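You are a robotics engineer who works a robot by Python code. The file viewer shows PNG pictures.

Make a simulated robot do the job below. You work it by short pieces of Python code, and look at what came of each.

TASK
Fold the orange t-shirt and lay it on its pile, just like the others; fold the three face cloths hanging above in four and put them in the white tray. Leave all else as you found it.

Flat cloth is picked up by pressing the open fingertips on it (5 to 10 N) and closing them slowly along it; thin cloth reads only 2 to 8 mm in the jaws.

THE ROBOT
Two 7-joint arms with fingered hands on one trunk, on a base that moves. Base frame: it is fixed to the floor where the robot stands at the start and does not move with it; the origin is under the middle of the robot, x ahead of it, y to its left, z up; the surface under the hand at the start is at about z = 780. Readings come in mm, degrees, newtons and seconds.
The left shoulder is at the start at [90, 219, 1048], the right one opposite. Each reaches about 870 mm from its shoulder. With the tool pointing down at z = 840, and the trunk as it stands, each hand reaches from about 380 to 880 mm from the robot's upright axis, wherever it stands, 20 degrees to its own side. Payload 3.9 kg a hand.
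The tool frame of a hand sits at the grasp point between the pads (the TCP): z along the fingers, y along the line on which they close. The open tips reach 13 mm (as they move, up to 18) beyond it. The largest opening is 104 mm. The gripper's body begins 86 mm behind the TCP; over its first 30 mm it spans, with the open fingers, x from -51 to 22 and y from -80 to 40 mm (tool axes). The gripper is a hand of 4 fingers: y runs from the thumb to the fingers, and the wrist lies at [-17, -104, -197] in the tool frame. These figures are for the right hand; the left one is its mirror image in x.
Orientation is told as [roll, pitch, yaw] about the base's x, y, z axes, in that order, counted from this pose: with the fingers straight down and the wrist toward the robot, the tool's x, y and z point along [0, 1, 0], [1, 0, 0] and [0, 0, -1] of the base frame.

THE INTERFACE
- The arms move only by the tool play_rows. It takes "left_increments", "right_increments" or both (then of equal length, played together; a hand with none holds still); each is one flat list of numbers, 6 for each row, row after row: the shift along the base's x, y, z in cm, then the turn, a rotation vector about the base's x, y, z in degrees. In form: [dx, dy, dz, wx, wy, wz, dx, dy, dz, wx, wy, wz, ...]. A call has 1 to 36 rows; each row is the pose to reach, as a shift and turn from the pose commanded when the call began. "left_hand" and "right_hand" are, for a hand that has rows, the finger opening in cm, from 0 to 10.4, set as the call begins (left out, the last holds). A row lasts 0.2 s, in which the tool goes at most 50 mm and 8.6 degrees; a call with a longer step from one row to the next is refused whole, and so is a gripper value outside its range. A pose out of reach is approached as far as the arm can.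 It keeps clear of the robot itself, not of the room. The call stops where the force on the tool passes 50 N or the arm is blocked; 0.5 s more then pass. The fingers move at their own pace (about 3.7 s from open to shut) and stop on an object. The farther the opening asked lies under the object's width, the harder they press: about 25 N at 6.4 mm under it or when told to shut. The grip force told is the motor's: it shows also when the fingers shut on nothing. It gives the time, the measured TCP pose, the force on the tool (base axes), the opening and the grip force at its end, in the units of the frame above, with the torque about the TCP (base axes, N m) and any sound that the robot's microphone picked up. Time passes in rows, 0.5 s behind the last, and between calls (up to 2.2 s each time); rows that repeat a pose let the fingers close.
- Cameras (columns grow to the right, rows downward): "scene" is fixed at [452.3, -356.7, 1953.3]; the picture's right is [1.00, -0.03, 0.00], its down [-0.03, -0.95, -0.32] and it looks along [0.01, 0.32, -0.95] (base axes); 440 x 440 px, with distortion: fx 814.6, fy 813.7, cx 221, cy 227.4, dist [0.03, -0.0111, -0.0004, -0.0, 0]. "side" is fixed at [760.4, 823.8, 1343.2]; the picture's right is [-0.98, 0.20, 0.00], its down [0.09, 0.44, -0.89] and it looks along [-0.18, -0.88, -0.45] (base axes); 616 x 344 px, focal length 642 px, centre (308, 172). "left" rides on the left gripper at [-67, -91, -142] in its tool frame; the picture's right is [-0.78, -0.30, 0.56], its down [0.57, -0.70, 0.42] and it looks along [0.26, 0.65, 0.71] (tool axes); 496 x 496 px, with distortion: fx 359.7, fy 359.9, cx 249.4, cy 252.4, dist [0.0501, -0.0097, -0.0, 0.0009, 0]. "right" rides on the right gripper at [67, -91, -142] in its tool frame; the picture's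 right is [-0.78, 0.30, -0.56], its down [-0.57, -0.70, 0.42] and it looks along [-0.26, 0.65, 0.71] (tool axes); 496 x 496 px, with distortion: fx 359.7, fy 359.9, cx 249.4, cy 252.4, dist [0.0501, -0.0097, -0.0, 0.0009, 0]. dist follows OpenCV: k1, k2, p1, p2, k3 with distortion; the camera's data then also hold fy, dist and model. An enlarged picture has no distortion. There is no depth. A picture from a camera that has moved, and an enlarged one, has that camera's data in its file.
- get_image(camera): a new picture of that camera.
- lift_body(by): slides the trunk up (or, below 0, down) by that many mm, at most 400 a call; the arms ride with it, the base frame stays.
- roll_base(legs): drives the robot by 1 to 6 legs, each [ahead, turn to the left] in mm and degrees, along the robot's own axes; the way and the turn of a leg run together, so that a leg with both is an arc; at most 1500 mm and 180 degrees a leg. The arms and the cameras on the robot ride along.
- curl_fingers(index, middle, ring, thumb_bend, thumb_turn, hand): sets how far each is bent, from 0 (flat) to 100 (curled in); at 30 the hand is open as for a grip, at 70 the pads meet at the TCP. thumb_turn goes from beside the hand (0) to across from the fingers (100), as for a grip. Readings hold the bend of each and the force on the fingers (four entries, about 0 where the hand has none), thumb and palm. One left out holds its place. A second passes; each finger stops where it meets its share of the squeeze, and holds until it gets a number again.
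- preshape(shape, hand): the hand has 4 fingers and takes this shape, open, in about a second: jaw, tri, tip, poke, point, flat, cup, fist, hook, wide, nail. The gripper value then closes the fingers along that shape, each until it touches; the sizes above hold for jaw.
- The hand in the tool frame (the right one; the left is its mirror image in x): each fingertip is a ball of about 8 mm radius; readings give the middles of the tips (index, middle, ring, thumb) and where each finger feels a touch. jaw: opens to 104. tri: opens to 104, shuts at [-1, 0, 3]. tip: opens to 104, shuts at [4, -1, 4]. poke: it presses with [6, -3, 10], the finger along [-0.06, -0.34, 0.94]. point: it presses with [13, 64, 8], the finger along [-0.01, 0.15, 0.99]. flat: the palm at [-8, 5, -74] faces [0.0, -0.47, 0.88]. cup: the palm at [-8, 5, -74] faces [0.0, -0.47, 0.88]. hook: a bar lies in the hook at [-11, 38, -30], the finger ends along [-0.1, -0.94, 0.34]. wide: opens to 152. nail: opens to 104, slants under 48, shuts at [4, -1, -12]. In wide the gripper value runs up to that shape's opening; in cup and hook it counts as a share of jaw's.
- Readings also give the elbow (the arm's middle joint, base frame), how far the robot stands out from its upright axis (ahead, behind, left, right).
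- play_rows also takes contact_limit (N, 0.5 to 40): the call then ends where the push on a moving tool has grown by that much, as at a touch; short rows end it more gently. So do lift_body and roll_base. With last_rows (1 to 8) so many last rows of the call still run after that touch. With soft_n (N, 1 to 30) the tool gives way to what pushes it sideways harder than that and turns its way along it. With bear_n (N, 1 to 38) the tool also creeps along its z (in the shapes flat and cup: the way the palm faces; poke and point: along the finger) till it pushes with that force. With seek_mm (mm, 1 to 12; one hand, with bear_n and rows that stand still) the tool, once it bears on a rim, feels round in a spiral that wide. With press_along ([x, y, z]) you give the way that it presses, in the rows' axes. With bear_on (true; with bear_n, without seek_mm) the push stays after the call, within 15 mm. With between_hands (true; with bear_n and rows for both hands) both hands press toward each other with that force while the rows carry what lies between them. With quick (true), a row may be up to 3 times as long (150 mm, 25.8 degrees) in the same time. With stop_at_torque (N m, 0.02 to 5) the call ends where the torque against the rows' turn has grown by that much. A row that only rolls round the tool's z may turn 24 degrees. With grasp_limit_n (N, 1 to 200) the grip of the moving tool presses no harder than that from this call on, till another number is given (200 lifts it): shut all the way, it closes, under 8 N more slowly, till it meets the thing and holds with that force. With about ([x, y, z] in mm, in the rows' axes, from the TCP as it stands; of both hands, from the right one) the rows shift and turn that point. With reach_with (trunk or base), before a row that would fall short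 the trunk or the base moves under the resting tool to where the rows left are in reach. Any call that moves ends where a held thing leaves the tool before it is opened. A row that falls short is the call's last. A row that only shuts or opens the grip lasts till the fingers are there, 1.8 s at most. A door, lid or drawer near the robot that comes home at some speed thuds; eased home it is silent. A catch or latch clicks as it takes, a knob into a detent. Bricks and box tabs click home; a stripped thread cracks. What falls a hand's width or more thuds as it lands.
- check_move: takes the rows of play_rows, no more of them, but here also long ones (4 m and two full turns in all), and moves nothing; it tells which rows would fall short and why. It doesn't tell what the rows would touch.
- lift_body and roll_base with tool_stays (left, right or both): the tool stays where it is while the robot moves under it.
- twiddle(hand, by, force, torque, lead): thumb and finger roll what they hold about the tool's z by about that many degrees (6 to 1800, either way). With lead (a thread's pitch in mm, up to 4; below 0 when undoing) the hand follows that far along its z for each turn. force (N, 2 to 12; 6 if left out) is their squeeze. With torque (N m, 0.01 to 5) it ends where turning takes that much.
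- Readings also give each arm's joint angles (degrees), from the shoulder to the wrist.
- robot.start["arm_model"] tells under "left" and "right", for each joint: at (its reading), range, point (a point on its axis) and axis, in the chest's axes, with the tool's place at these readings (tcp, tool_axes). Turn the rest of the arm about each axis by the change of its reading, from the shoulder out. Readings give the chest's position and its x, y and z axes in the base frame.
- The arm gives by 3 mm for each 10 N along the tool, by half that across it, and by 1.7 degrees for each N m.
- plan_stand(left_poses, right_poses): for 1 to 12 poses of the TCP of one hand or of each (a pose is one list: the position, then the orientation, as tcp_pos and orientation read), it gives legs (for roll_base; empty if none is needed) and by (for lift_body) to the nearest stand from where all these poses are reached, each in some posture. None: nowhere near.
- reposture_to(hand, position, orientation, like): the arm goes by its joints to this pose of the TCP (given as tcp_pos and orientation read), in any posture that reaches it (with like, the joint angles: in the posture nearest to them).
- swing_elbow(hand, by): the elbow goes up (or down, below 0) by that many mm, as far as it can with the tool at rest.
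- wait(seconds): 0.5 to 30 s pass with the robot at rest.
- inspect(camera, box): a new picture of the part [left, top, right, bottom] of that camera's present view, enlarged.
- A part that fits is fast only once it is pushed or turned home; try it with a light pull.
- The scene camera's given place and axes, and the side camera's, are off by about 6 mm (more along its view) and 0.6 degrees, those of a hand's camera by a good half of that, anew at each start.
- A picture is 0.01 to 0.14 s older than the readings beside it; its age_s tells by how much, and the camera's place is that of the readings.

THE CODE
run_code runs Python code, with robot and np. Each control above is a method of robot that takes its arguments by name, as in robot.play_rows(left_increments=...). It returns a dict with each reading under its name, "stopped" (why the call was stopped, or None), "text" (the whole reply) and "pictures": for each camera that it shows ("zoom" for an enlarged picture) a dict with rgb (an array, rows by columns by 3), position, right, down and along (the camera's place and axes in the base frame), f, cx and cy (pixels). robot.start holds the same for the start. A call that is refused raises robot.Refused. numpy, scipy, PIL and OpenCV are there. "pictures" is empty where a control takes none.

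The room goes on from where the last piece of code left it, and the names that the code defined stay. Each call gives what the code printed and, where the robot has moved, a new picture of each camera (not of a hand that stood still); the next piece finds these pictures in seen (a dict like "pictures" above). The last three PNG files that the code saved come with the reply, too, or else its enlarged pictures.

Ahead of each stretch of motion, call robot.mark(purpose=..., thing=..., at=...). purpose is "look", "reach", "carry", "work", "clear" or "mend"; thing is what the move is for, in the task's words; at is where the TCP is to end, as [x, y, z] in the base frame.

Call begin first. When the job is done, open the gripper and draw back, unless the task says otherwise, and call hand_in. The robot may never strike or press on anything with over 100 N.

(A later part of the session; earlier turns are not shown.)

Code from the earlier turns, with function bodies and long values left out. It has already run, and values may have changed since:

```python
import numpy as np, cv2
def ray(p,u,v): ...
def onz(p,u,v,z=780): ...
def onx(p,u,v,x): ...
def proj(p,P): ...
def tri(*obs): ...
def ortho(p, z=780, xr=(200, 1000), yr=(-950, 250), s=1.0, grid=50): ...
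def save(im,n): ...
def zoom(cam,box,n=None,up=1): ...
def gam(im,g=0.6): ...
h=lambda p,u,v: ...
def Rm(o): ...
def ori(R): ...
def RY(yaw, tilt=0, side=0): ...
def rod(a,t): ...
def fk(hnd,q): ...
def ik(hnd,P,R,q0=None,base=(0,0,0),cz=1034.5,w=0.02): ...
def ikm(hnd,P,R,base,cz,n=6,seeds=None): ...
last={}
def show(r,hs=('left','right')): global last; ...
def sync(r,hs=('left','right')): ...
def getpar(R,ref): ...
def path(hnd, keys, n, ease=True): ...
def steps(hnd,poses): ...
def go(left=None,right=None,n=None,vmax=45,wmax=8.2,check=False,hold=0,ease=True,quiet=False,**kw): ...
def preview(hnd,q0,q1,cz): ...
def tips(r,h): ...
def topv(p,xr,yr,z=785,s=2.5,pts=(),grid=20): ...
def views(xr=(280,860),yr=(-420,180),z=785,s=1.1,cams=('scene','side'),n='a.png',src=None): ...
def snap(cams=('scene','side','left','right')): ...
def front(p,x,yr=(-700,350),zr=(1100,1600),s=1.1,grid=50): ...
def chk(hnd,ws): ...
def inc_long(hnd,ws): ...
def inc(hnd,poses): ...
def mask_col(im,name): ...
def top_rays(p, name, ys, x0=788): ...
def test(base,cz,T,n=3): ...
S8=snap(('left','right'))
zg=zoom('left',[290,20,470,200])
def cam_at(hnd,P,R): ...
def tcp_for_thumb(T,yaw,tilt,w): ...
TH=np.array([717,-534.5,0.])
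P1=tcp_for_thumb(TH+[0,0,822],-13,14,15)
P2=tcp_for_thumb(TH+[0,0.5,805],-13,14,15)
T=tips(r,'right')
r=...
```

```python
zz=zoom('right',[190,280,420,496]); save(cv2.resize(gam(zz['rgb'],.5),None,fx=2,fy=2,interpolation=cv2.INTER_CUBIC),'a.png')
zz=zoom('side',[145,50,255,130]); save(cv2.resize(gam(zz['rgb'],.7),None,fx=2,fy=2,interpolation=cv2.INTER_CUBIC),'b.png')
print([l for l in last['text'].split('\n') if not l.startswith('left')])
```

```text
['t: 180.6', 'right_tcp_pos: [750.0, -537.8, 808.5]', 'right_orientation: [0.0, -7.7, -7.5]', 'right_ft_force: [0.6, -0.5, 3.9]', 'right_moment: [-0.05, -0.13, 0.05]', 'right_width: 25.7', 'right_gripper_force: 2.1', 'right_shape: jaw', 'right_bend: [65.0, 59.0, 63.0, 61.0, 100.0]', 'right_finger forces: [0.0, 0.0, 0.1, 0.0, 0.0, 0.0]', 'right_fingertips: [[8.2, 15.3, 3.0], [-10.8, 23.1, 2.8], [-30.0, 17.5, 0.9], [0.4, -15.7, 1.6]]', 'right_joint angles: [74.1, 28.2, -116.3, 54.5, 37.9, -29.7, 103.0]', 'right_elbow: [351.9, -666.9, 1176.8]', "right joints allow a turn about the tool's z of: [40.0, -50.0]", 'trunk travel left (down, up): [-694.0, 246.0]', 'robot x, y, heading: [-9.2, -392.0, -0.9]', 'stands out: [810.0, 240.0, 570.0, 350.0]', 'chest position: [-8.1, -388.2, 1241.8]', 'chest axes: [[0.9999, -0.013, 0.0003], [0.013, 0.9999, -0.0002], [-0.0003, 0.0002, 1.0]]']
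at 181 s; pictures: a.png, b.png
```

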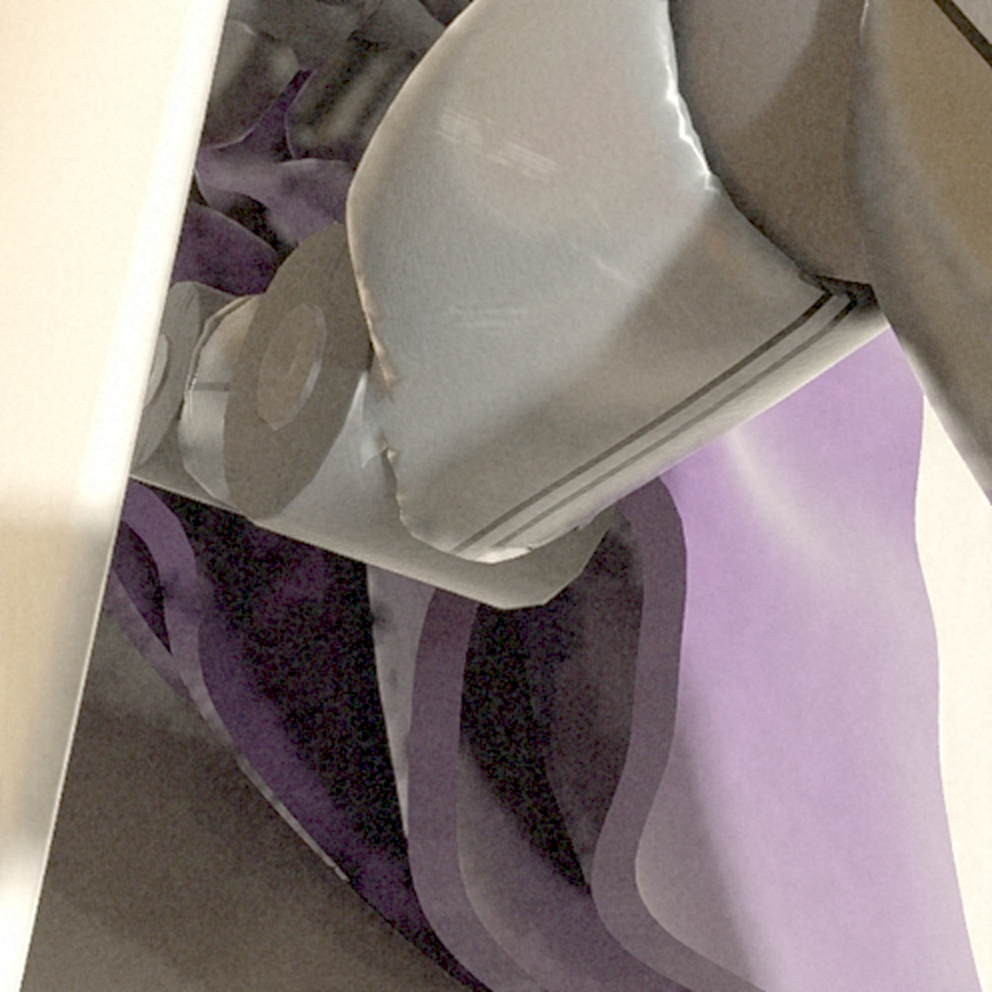

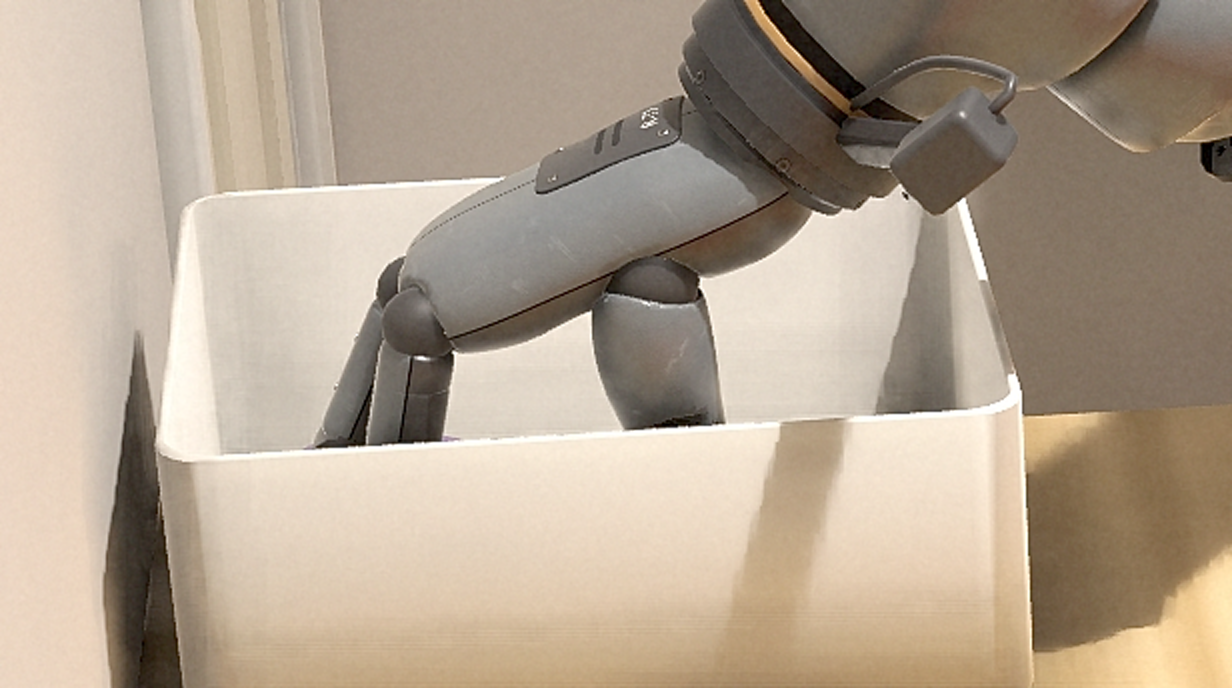

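```python
robot.mark(purpose='mend',thing='purple face cloth',at=[720,-565,935])
r=go(right=[(1,750,-540,818,-6,6)],n=3,hold=2,right_hand=5.2)
print(r['right_fingertips'])
if r['right_gripper_force']<1 and r['right_width']>45:
    r=go(right=[(0.5,746,-546,880,-2,2),(1,715,-568,945,6,-5)],n=7)
    A=snap(('right',)); save(ortho(A['right'],800,(600,860),(-740,-470),2.6,20),'a.png')
```

```text
3 rows
t 182.3 stopped None chest [-7.8, -388.3, 1241.6]
  right [748.7, -539.7, 815.4] [0.2, -5.6, -5.7] F [0.0, -0.4, 0.3] w 52.3 g 0.0 ff [0.0, 0.0, 0.1, 0.0, 0.0, 0.0] elb [353.9, -671.0, 1186.9] q [75.8, 29.5, -116.8, 56.2, 43.1, -28.2, 97.8]
  > right joints allow a turn about the tool's z of: [40.0, -50.0]
[[9.8, 33.6, 4.6], [-10.9, 34.2, 3.8], [-31.9, 34.9, 1.1], [0.3, -34.8, 1.8]]
7 rows
t 184.3 stopped None chest [-7.5, -388.7, 1240.4]
  right [713.9, -568.4, 942.6] [0.2, 5.5, 6.1] F [0.2, -0.3, -0.2] w 52.1 g 0.0 ff [0.0, 0.1, 0.0, 0.1, 0.0, 0.0] elb [343.2, -721.2, 1309.0] q [95.6, 46.8, -118.0, 79.2, 82.6, -31.2, 56.5]
  > right joints allow a turn about the tool's z of: [80.0, -10.0]
at 184 s; pictures: scene, right, side, a.png
```

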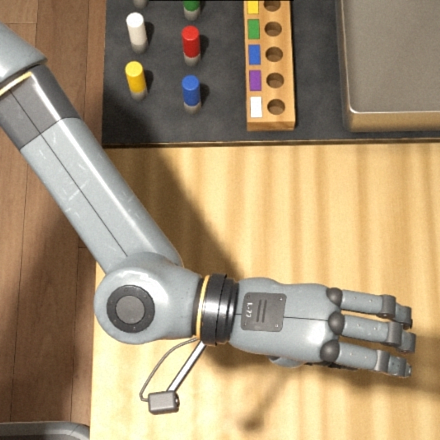

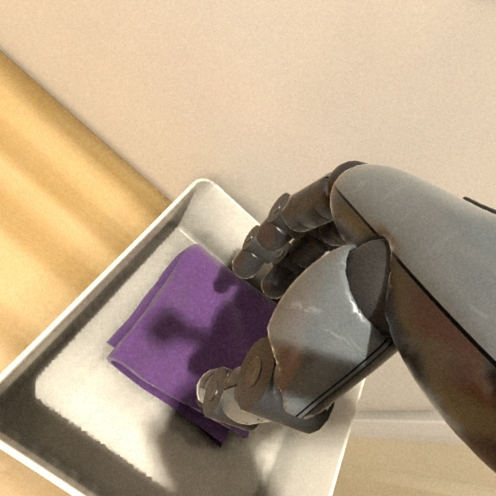

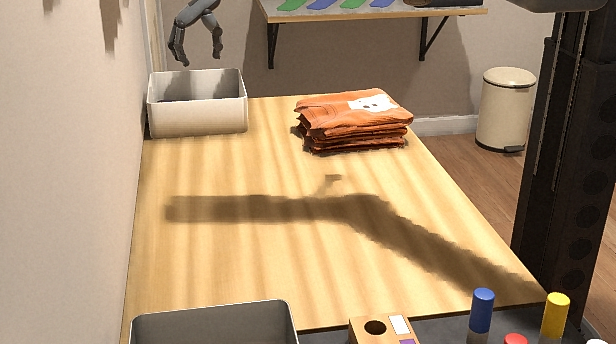

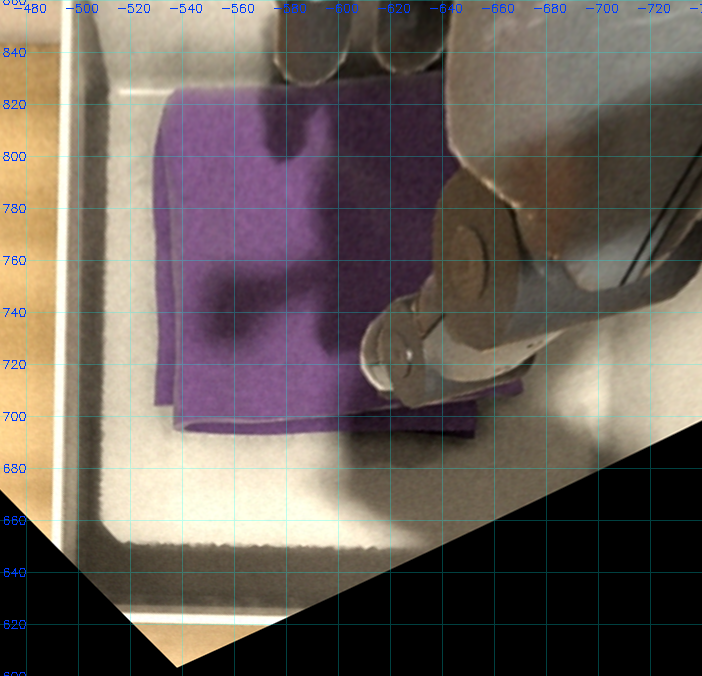

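```python
zt=zoom('right',[80,230,300,460]); save(cv2.resize(gam(zt['rgb'],.6),None,fx=2,fy=2,interpolation=cv2.INTER_CUBIC),'a.png')
for x in (778,792): print(x,'teal R front',onx(*h(zg,508,877),x),'grey front',onx(*h(zg,703,717),x),'grey back',onx(*h(zg,655,662),x),'rail top',onx(*h(zg,225,238),x),'rail bot',onx(*h(zg,270,312),x))
B0=(-8,-389,-0.75)
for cz in (1240,1320):
    test(B0,cz,[('left',(786,-198,1343),RY(-1,25)),('right',(783,-366,1351),RY(-1,25)),('right',(783,-366,1351),RY(4,32)),('left',(781,-478,1343),RY(-1,35)),('left',(781,-478,1343),RY(-6,40)),('right',(778,-648,1351),RY(-1,35))])
```

```text
778 teal R front [ 778.  -391.7 1225.1] grey front [ 778.  -435.2 1228.6] grey back [ 778.  -434.6 1241.6] rail top [ 778.  -421.  1351.8] rail bot [ 778.  -419.2 1335.3]
792 teal R front [ 792.  -396.4 1226.2] grey front [ 792.  -441.7 1229.8] grey back [ 792.  -441.  1243.2] rail top [ 792.  -426.8 1357.7] rail bot [ 792.  -425.  1340.5]
(-8, -389, -0.75) 1240 left (786, -198, 1343) [  0. -25.  -1.] err 0.0 [ 80.  43. -35.  73.  40. -72.  34.] [ 353.  -61. 1266.]
(-8, -389, -0.75) 1240 right (783, -366, 1351) [  0. -25.  -1.] err 0.0 [ 99.  17. -50.  49.  34. -71.  50.] [ 362. -568. 1316.]
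(-8, -389, -0.75) 1240 right (783, -366, 1351) [  0. -32.   4.] err 0.0 [ 91.  21. -46.  61.  26. -67.  50.] [ 369. -599. 1284.]
(-8, -389, -0.75) 1240 left (781, -478, 1343) [  0. -35.  -1.] err 0.0 [ 95.  14. -52.  54.  20. -67.  60.] [ 369. -229. 1290.]
(-8, -389, -0.75) 1240 left (781, -478, 1343) [ -0. -40.  -6.] err 0.0 [ 89.  16. -49.  61.  14. -62.  59.] [ 374. -207. 1265.]
(-8, -389, -0.75) 1240 right (778, -648, 1351) [  0. -35.  -1.] err 0.0 [ 70.  48. -29.  81.  34. -64.  35.] [ 324. -762. 1234.]
(-8, -389, -0.75) 1320 left (786, -198, 1343) [  0. -25.  -1.] err 0.0 [ 68.  43. -34.  80.  34. -68.  38.] [ 342.  -44. 1293.]
(-8, -389, -0.75) 1320 right (783, -366, 1351) [  0. -25.  -1.] err 0.0 [ 87.  18. -49.  60.  25. -71.  56.] [ 370. -593. 1338.]
(-8, -389, -0.75) 1320 right (783, -366, 1351) [  0. -32.   4.] err 0.0 [ 80.  20. -47.  68.  18. -66.  55.] [ 368. -615. 1308.]
(-8, -389, -0.75) 1320 left (781, -478, 1343) [  0. -35.  -1.] err 0.0 [ 84.  14. -53.  61.  11. -66.  65.] [ 372. -212. 1315.]
(-8, -389, -0.75) 1320 left (781, -478, 1343) [ -0. -40.  -6.] err 0.0 [ 79.  15. -50.  66.   5. -60.  63.] [ 371. -194. 1291.]
(-8, -389, -0.75) 1320 right (778, -648, 1351) [  0. -35.  -1.] err 0.0 [ 58.  47. -27.  87.  26. -59.  38.] [ 308. -771. 1260.]
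at 184 s; pictures: a.png
```

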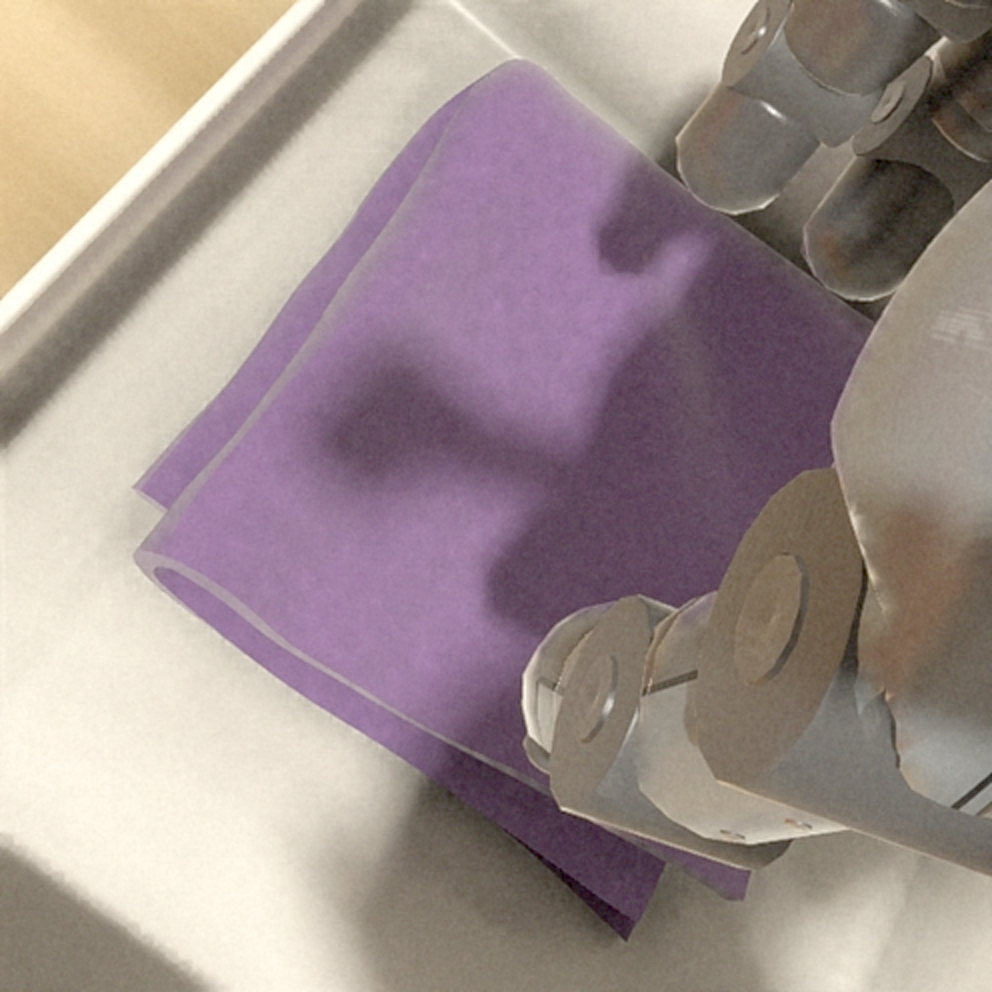

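```python
robot.mark(purpose='reach',thing='teal face cloth',at=[748,-366,1417])
KL=[(0.55,650,-185,1375,-6,42),(1,751,-195,1409,-1,28)]
KR=[(0.3,660,-505,1090,2,15),(0.68,655,-410,1360,0,30),(1,748,-366,1417,-1,28)]
r=go(left=KL,right=KR,left_hand=4.6,right_hand=4.6)
```

```text
26 rows
t 190.5 stopped None chest [-7.6, -388.5, 1240.9]
  left [751.4, -194.7, 1407.7] [-0.2, -27.7, -0.8] F [0.5, 0.4, -0.1] w 45.8 g 0.1 ff [0.0, 0.1, 0.1, 0.0, 0.0, 0.0] elb [293.2, -11.0, 1384.9] q [105.4, 64.8, -75.1, 82.0, 65.8, -58.6, 49.8]
  right [746.9, -365.4, 1414.7] [-0.4, -27.7, -0.4] F [-0.2, -0.5, 0.0] w 44.2 g 0.0 ff [0.0, 0.0, 0.0, 0.0, 0.0, 0.1] elb [308.2, -606.2, 1446.8] q [126.4, 33.2, -98.3, 63.6, 75.1, -58.0, 67.2]
  > left joints allow a turn about the tool's z of: [70.0, -20.0]
  > right joints allow a turn about the tool's z of: [30.0, -60.0]
at 191 s; pictures: scene, right, left, side
```

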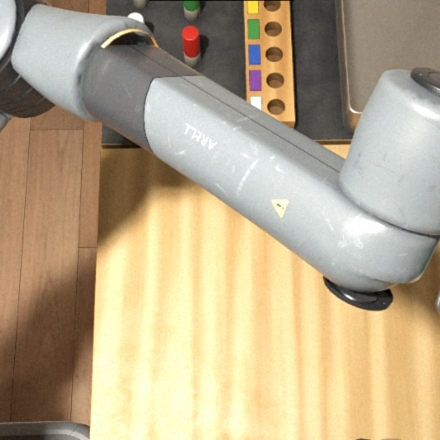

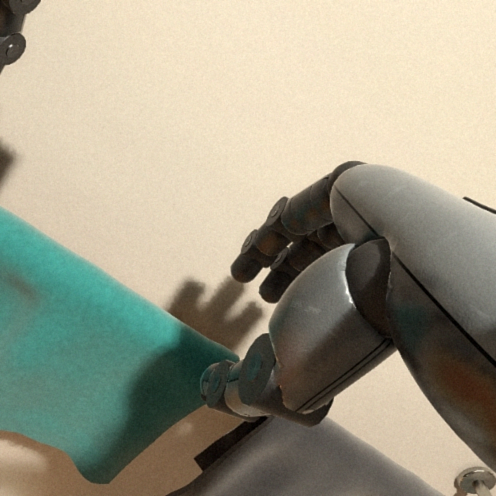

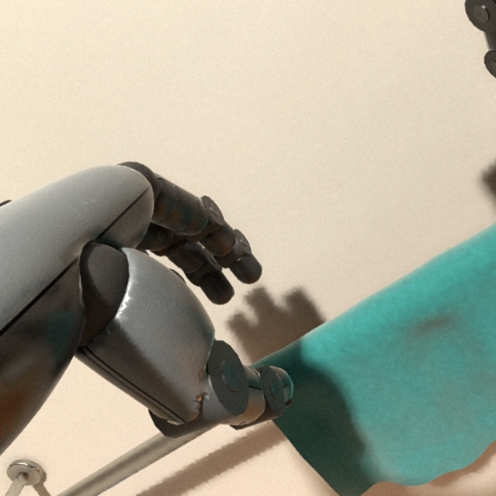

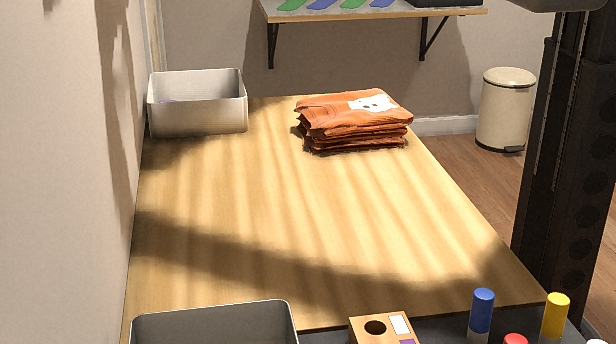

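```python
S10=dict(seen)
def sil(p,name,ys,x0=786):
    z=top_rays(p,name,ys,x0); c=p['position']; sl=(z-c[2])/(x0-c[0]); return z,sl
for n,p,ys in [('S8',S8['left'],[-260,-300,-340,-370]),('L',S10['left'],[-195,-220,-250,-280]),('R',S10['right'],[-280,-310,-340,-366])]:
    z,sl=sil(p,'teal',ys); print(n,p['position'],z,np.round(np.nanmean(sl),2)*100)
zl=zoom('left',[50,400,200,496],'a.png',1)
pl=S10['left']
for uv in ((100,470),(150,441),(118,483),(160,458)): print(uv,onx(pl,*uv,786))
print('edges',onx(pl,275,424,776),onx(pl,310,466,776),onx(S10['right'],200,406,775),onx(S10['right'],140,452,775))
def circ(cons):
    A=[];b=[]
    for z,s,sg,Rr in cons: # line z=z0+s*(x-786); centre lies Rr below (sg=1) or above (sg=-1)
        n=np.hypot(1,s); A.append([s,-1]); b.append(sg*Rr*n-z)
    x=np.linalg.lstsq(np.array(A),np.array(b),rcond=None)[0]; return 786+x[0],x[1]
z8,s8=sil(S8['left'],'teal',[-260,-280,-300]); zL,sL=sil(S10['left'],'teal',[-220,-250,-280]); zR,sR=sil(S10['right'],'teal',[-280,-310,-340])
print('left frame centre',circ([(np.nanmean(z8),np.nanmean(s8),1,14),(np.nanmean(zL),np.nanmean(sL),1,14)]))
```

```text
S8 [ 410.8 -266.8 1197.8] [1358.5 1359.2 1359.5 1359.8] 43.0
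L [ 604.1 -260.1 1492.2] [1359.2 1359.  1359.  1358. ] -73.0
R [ 601.2 -296.2 1499.4] [1368.8 1367.8 1367.5 1366.5] -71.0
(100, 470) [ 786.   -14.9 1358.5]
(150, 441) [ 786.   -63.5 1356. ]
(118, 483) [ 786.   -14.2 1340. ]
(160, 458) [ 786.   -56.7 1338.9]
edges [ 776.  -148.2 1321.7] [ 776.  -142.7 1273.8] [ 775.  -395.8 1328.5] [ 775.  -389.1 1266.3]
left frame centre (np.float64(784.0236621940301), np.float64(1342.7501243915817))
at 191 s; pictures: a.png
```

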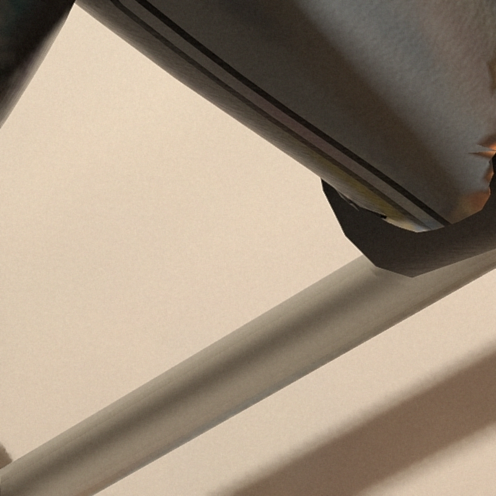

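```python
robot.mark(purpose='reach',thing='teal face cloth',at=[785,-359,1352])
r=go(left=[(0.6,775,-188,1366,-1,28),(1,787,-188,1343,-1,28)],right=[(0.6,773,-359,1375,-1,28),(1,785,-359,1353,-1,28)],n=6)
za=zoom('right',[120,180,380,440]); zb=zoom('left',[120,180,380,440]); save(np.hstack([gam(zb['rgb'],.8),gam(za['rgb'],.8)]),'c.png')
if r and max(np.abs(r['left_ft_force']).max(),np.abs(r['right_ft_force']).max())<3:
    robot.mark(purpose='work',thing='teal face cloth',at=[785,-359,1352])
    r=go(left=[(1,787,-188,1343,-1,28)],right=[(1,785,-359,1353,-1,28)],n=6,left_hand=0,right_hand=0,grasp_limit_n=9)
    print(tips(r,'left'),tips(r,'right'))
```

```text
6 rows
t 192.3 stopped None chest [-7.7, -388.6, 1240.5]
  left [786.9, -188.0, 1341.3] [-0.2, -27.7, -0.9] F [0.2, 0.3, -0.3] w 45.8 g 0.0 ff [0.0, 0.0, 0.0, 0.0, 0.1, 0.0] elb [306.1, -11.0, 1359.9] q [99.7, 62.8, -78.3, 80.0, 60.9, -51.0, 53.0]
  right [783.9, -359.5, 1350.6] [-0.4, -27.7, -0.3] F [0.0, -0.4, 0.4] w 44.2 g 0.1 ff [0.0, 0.0, 0.0, 0.0, 0.0, 0.1] elb [329.1, -591.1, 1414.9] q [120.7, 28.3, -101.6, 58.9, 71.3, -52.3, 70.6]
  > left joints allow a turn about the tool's z of: [60.0, -20.0]
  > right joints allow a turn about the tool's z of: [30.0, -50.0]
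6 rows
t 195.6 stopped None chest [-6.0, -388.5, 1240.6]
  left [789.4, -188.2, 1341.8] [-0.3, -27.7, -1.1] F [5.2, 0.2, 2.5] w 8.2 g 8.6 ff [0.1, 0.0, 0.0, 0.0, 0.1, 0.0] elb [305.9, -12.1, 1361.0] q [99.8, 62.7, -78.2, 79.6, 61.3, -50.8, 52.5]
  right [786.7, -359.6, 1349.2] [-0.4, -27.6, -0.3] F [2.6, -0.1, 0.4] w 5.5 g 8.7 ff [0.1, 0.0, 0.1, 0.0, 0.1, 0.0] elb [328.9, -591.0, 1414.0] q [120.7, 28.3, -101.6, 58.8, 71.3, -52.2, 70.5]
  > left joints allow a turn about the tool's z of: [60.0, -20.0]
  > right joints allow a turn about the tool's z of: [30.0, -50.0]
[[ 800.8 -195.8 1342.4]
 [ 802.4 -177.6 1343.3]
 [ 801.2 -158.7 1344. ]
 [ 774.3 -187.4 1330. ]] [[ 797.1 -352.1 1348.8]
 [ 795.9 -370.8 1348.3]
 [ 796.5 -390.1 1354.8]
 [ 771.3 -359.9 1337.9]]
at 196 s; pictures: scene, right, left, side, c.png
```

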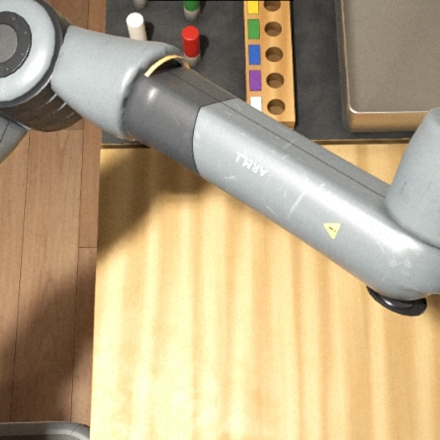

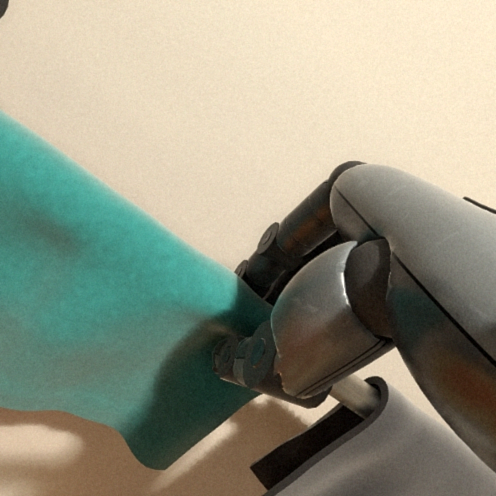

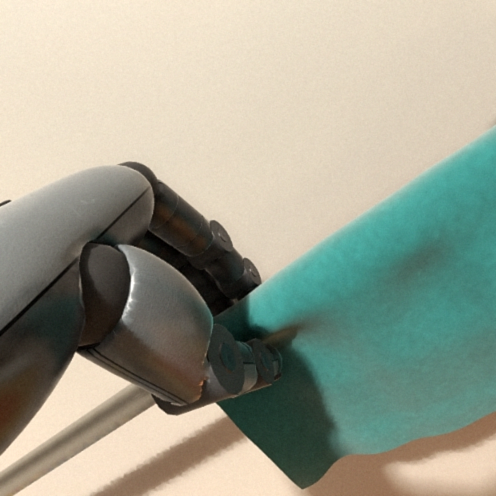

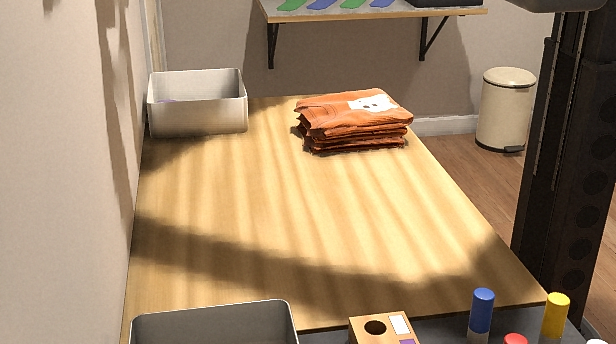

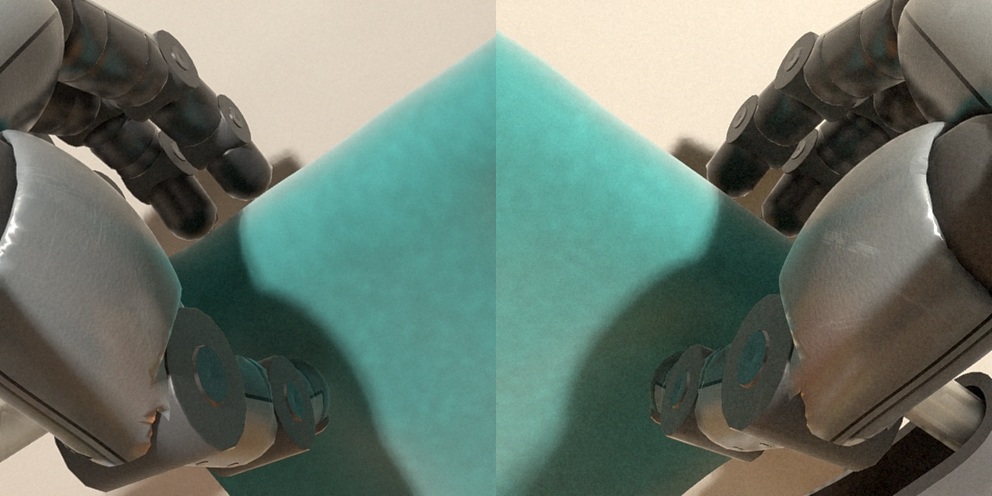

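```python
r=go(left=[(1,787-15,-188,1343+29,-1,28)],right=[(1,785-15,-359,1353+29,-1,28)],n=12,ease=False,hold=1)
print(r['left_fingertips'],r['right_fingertips'])
KL=[(0.16,722,-188,1425,-1,34),(0.3,640,-185,1400,-1,38),(0.65,630,-160,1170,0,32),(1,665,-128,940,0,28)]
KR=[(0.16,720,-359,1434,-1,34),(0.3,638,-356,1408,-1,38),(0.65,629,-331,1177,0,32),(1,665,-299,946,0,28)]
go(left=KL,right=KR,n=28,check=True)
```

```text
12 rows
t 199.5 stopped None chest [-8.6, -388.5, 1239.9]
  left [773.5, -187.8, 1369.1] [-0.2, -27.8, -0.9] F [0.3, 0.2, -0.5] w 4.8 g 8.3 ff [0.0, 0.1, 0.1, 0.1, 0.0, 0.0] elb [299.0, -11.1, 1373.0] q [102.9, 64.0, -78.4, 80.6, 63.9, -53.2, 51.4]
  right [770.5, -359.1, 1378.0] [0.0, -27.7, -0.6] F [-0.5, 0.2, 0.4] w 3.4 g 9.0 ff [0.1, 0.1, 0.1, 0.0, 0.0, 0.0] elb [323.0, -592.9, 1424.9] q [122.6, 29.5, -99.4, 59.5, 72.8, -54.8, 68.7]
  > left joints allow a turn about the tool's z of: [60.0, -20.0]
  > right joints allow a turn about the tool's z of: [30.0, -60.0]
[[-7.2, 6.1, 2.5], [11.5, 5.9, 3.5], [30.4, 5.1, -1.0], [0.0, -12.8, 2.0]] [[6.6, 4.0, 2.6], [-10.1, 5.0, 3.7], [-30.1, 9.0, -0.2], [0.4, -14.9, 3.7]]
28 rows; every row is in reach
left fingertips at the last pose, as now bent (base frame): [[671.0, -135.0, 939.0], [672.0, -117.0, 939.0], [669.0, -98.0, 942.0], [654.0, -128.0, 931.0]]
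right fingertips at the last pose, as now bent (base frame): [[668.0, -292.0, 943.0], [669.0, -310.0, 942.0], [672.0, -329.0, 948.0], [652.0, -299.0, 934.0]]
at 200 s; pictures: scene, right, left, side
```

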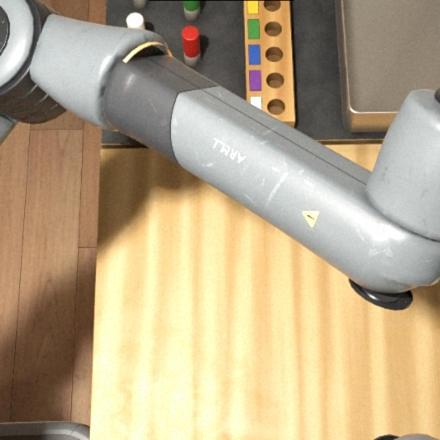

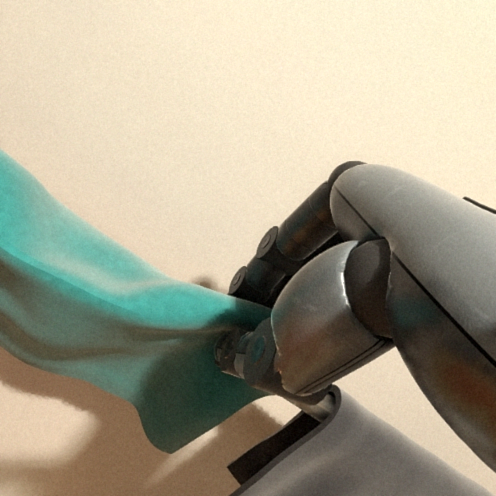

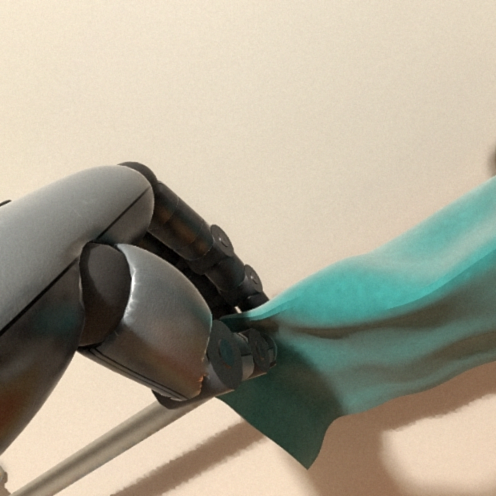

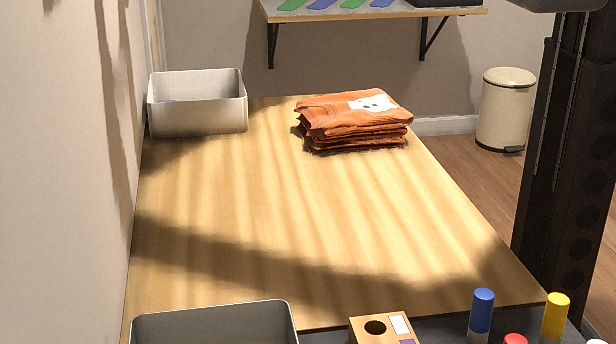

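```python
robot.mark(purpose='carry',thing='teal face cloth',at=[490,-285,810])
KL=[(0.16,722,-188,1425,-1,34),(0.3,640,-185,1400,-1,38),(0.65,620,-150,1170,0,32),(1,635,-114,935,0,27)]
KR=[(0.16,720,-359,1434,-1,34),(0.3,638,-356,1408,-1,38),(0.65,619,-321,1177,0,32),(1,635,-285,941,0,27)]
r=go(left=KL,right=KR,n=26,grasp_limit_n=15)
z=zoom('side',[190,60,420,250],'b.png',2)
KL=[(0.25,625,-114,885,0,27),(0.62,560,-113,840,0,31),(1,490,-113,803,0,34)]
KR=[(0.25,625,-285,891,0,27),(0.62,560,-286,846,0,31),(1,490,-286,809,0,34)]
go(left=KL,right=KR,n=12,check=True)
```

```text
26 rows
t 205.9 stopped None chest [-8.2, -388.3, 1241.7]
  left [634.5, -113.5, 934.6] [-0.2, -26.9, 0.1] F [0.2, 0.2, -0.6] w 0.0 g 15.3 ff [0.1, 0.0, 0.0, 0.0, 0.0, 0.0] elb [213.1, 89.1, 1229.0] q [53.1, 79.5, -89.6, 105.1, -18.7, -37.2, 119.5]
  right [633.0, -284.9, 938.6] [0.0, -26.6, 0.1] F [0.2, -0.4, 0.2] w 0.0 g 14.3 ff [0.1, 0.1, 0.1, 0.1, 0.1, 0.0] elb [367.9, -573.8, 1271.9] q [96.7, 15.9, -120.6, 87.2, 25.1, -65.4, 132.3]
  > left joints allow a turn about the tool's z of: [300.0, -40.0]
  > right joints allow a turn about the tool's z of: [50.0, -150.0]
12 rows; every row is in reach
left fingertips at the last pose, as now bent (base frame): [[496.0, -120.0, 801.0], [497.0, -102.0, 801.0], [493.0, -83.0, 805.0], [480.0, -113.0, 792.0]]
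right fingertips at the last pose, as now bent (base frame): [[493.0, -279.0, 805.0], [493.0, -297.0, 805.0], [491.0, -316.0, 809.0], [478.0, -286.0, 796.0]]
at 207 s; pictures: scene, right, left, side, b.png
```

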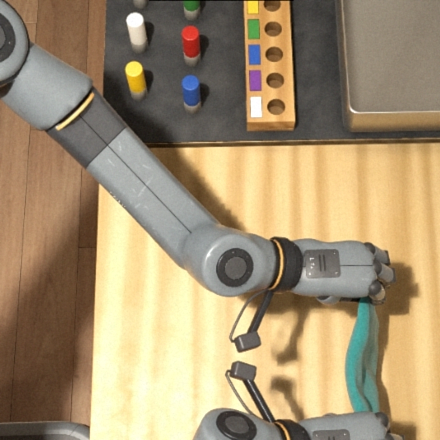

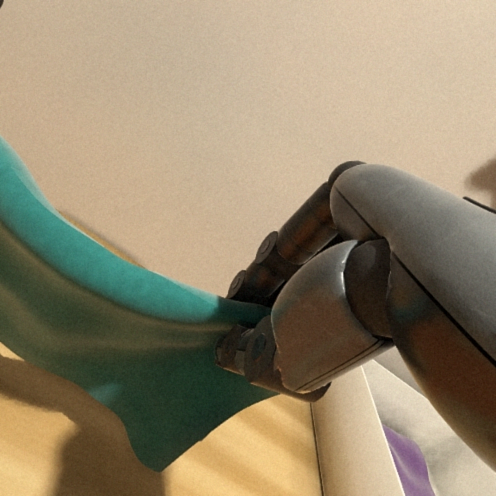

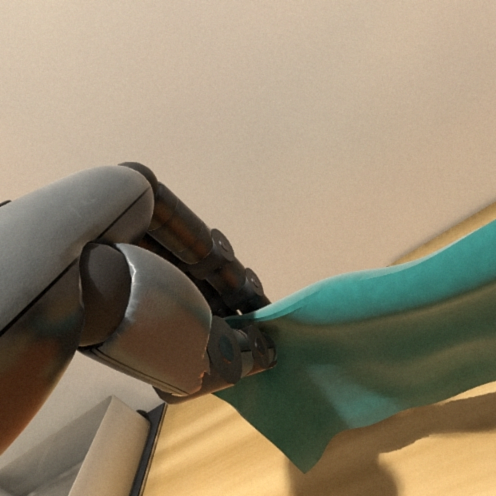

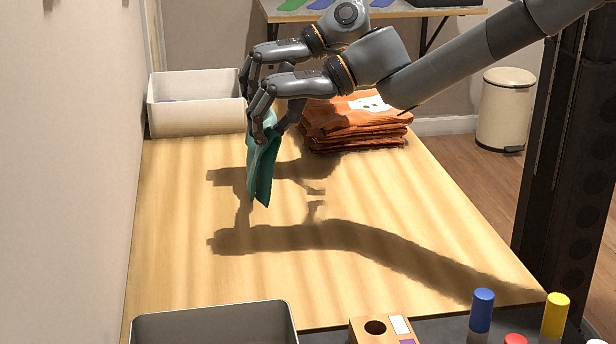

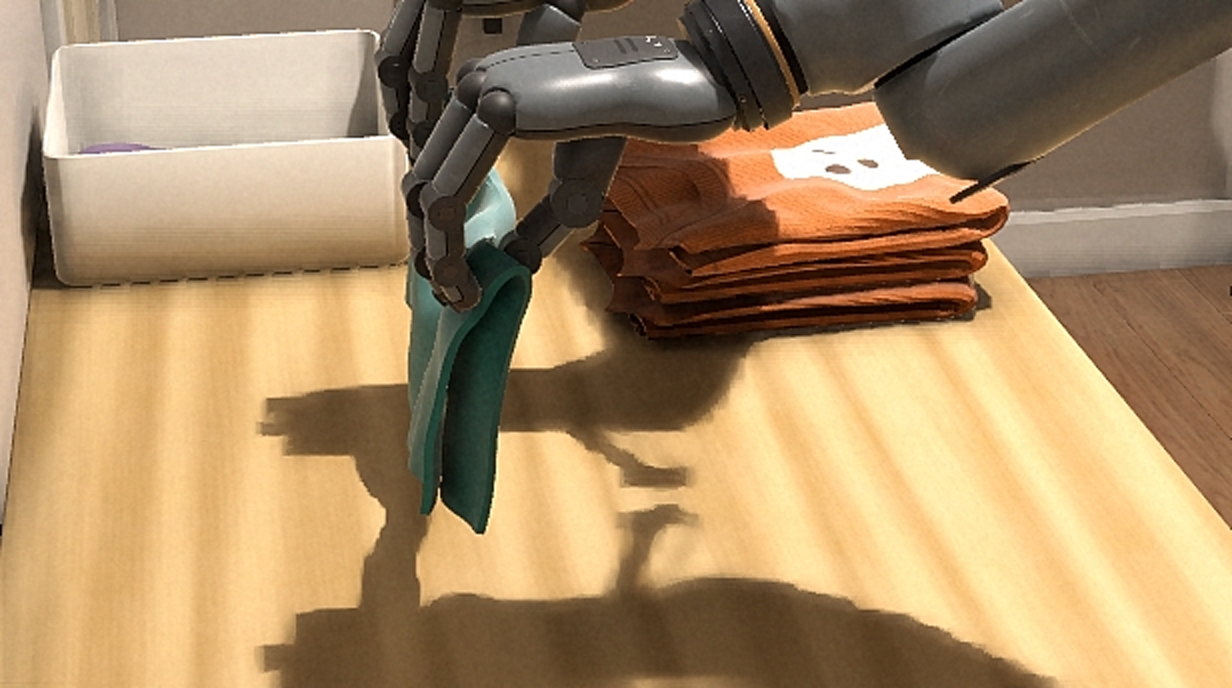

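```python
KL=[(0.25,622,-114,884,0,27),(0.6,555,-113,852,0,31),(1,490,-113,803,0,34)]
KR=[(0.25,622,-285,891,0,27),(0.6,555,-286,859,0,31),(1,490,-286,810,0,34)]
r=go(left=KL,right=KR,n=12)
z=zoom('side',[220,110,430,250],'a.png',2)
robot.mark(purpose='clear',thing='teal face cloth',at=[460,-284,838])
r=go(left=[(0.5,485,-113,806,0,34),(1,460,-111,831,0,30)],right=[(0.5,485,-286,813,0,34),(1,460,-284,838,0,30)],n=7,ease=False,left_hand=3.4,right_hand=3.4)
z=zoom('side',[250,130,410,240],'b.png',2)
C=snap(); views(src=C,xr=(420,680),yr=(-350,-40),z=787,s=2.1,cams=('scene','side'),n='c.png')
```

```text
12 rows
t 209.6 stopped None chest [-7.9, -388.5, 1240.3]
  left [489.8, -113.0, 802.0] [0.0, -33.9, -0.2] F [0.4, 0.4, -0.6] w 0.0 g 15.6 ff [0.1, 0.0, 0.0, 0.1, 0.1, 0.1] elb [165.0, 97.0, 1161.0] q [29.4, 75.0, -92.0, 102.9, -56.6, -55.9, 143.5]
  right [488.2, -285.8, 808.4] [-0.3, -33.5, 0.4] F [0.3, -0.4, 0.4] w 0.0 g 14.7 ff [0.1, 0.0, 0.0, 0.0, 0.0, 0.0] elb [328.8, -589.0, 1107.0] q [65.2, 9.5, -118.4, 85.8, -4.9, -89.9, 133.6]
  > left joints allow a turn about the tool's z of: [110.0, -40.0]
  > right joints allow a turn about the tool's z of: [50.0, -210.0]
7 rows
t 212.7 stopped None chest [-8.0, -388.4, 1239.9]
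  left [459.8, -111.0, 829.9] [0.1, -30.0, -0.2] F [0.4, 0.0, -0.6] w 35.0 g 0.1 ff [0.0, 0.0, 0.0, 0.1, 0.0, 0.1] elb [151.1, 110.0, 1197.0] q [30.5, 83.1, -94.1, 113.9, -52.7, -55.4, 139.7]
  right [458.6, -284.1, 836.2] [-0.1, -29.7, 0.3] F [0.2, -0.2, 0.1] w 34.8 g 0.0 ff [0.0, 0.0, 0.0, 0.0, 0.1, 0.0] elb [335.0, -603.1, 1115.8] q [66.3, 12.8, -114.7, 96.2, -2.8, -94.1, 129.7]
  > left joints allow a turn about the tool's z of: [90.0, -40.0]
  > right joints allow a turn about the tool's z of: [50.0, -210.0]
at 213 s; pictures: scene, right, left, side, a.png, b.png, c.png
```

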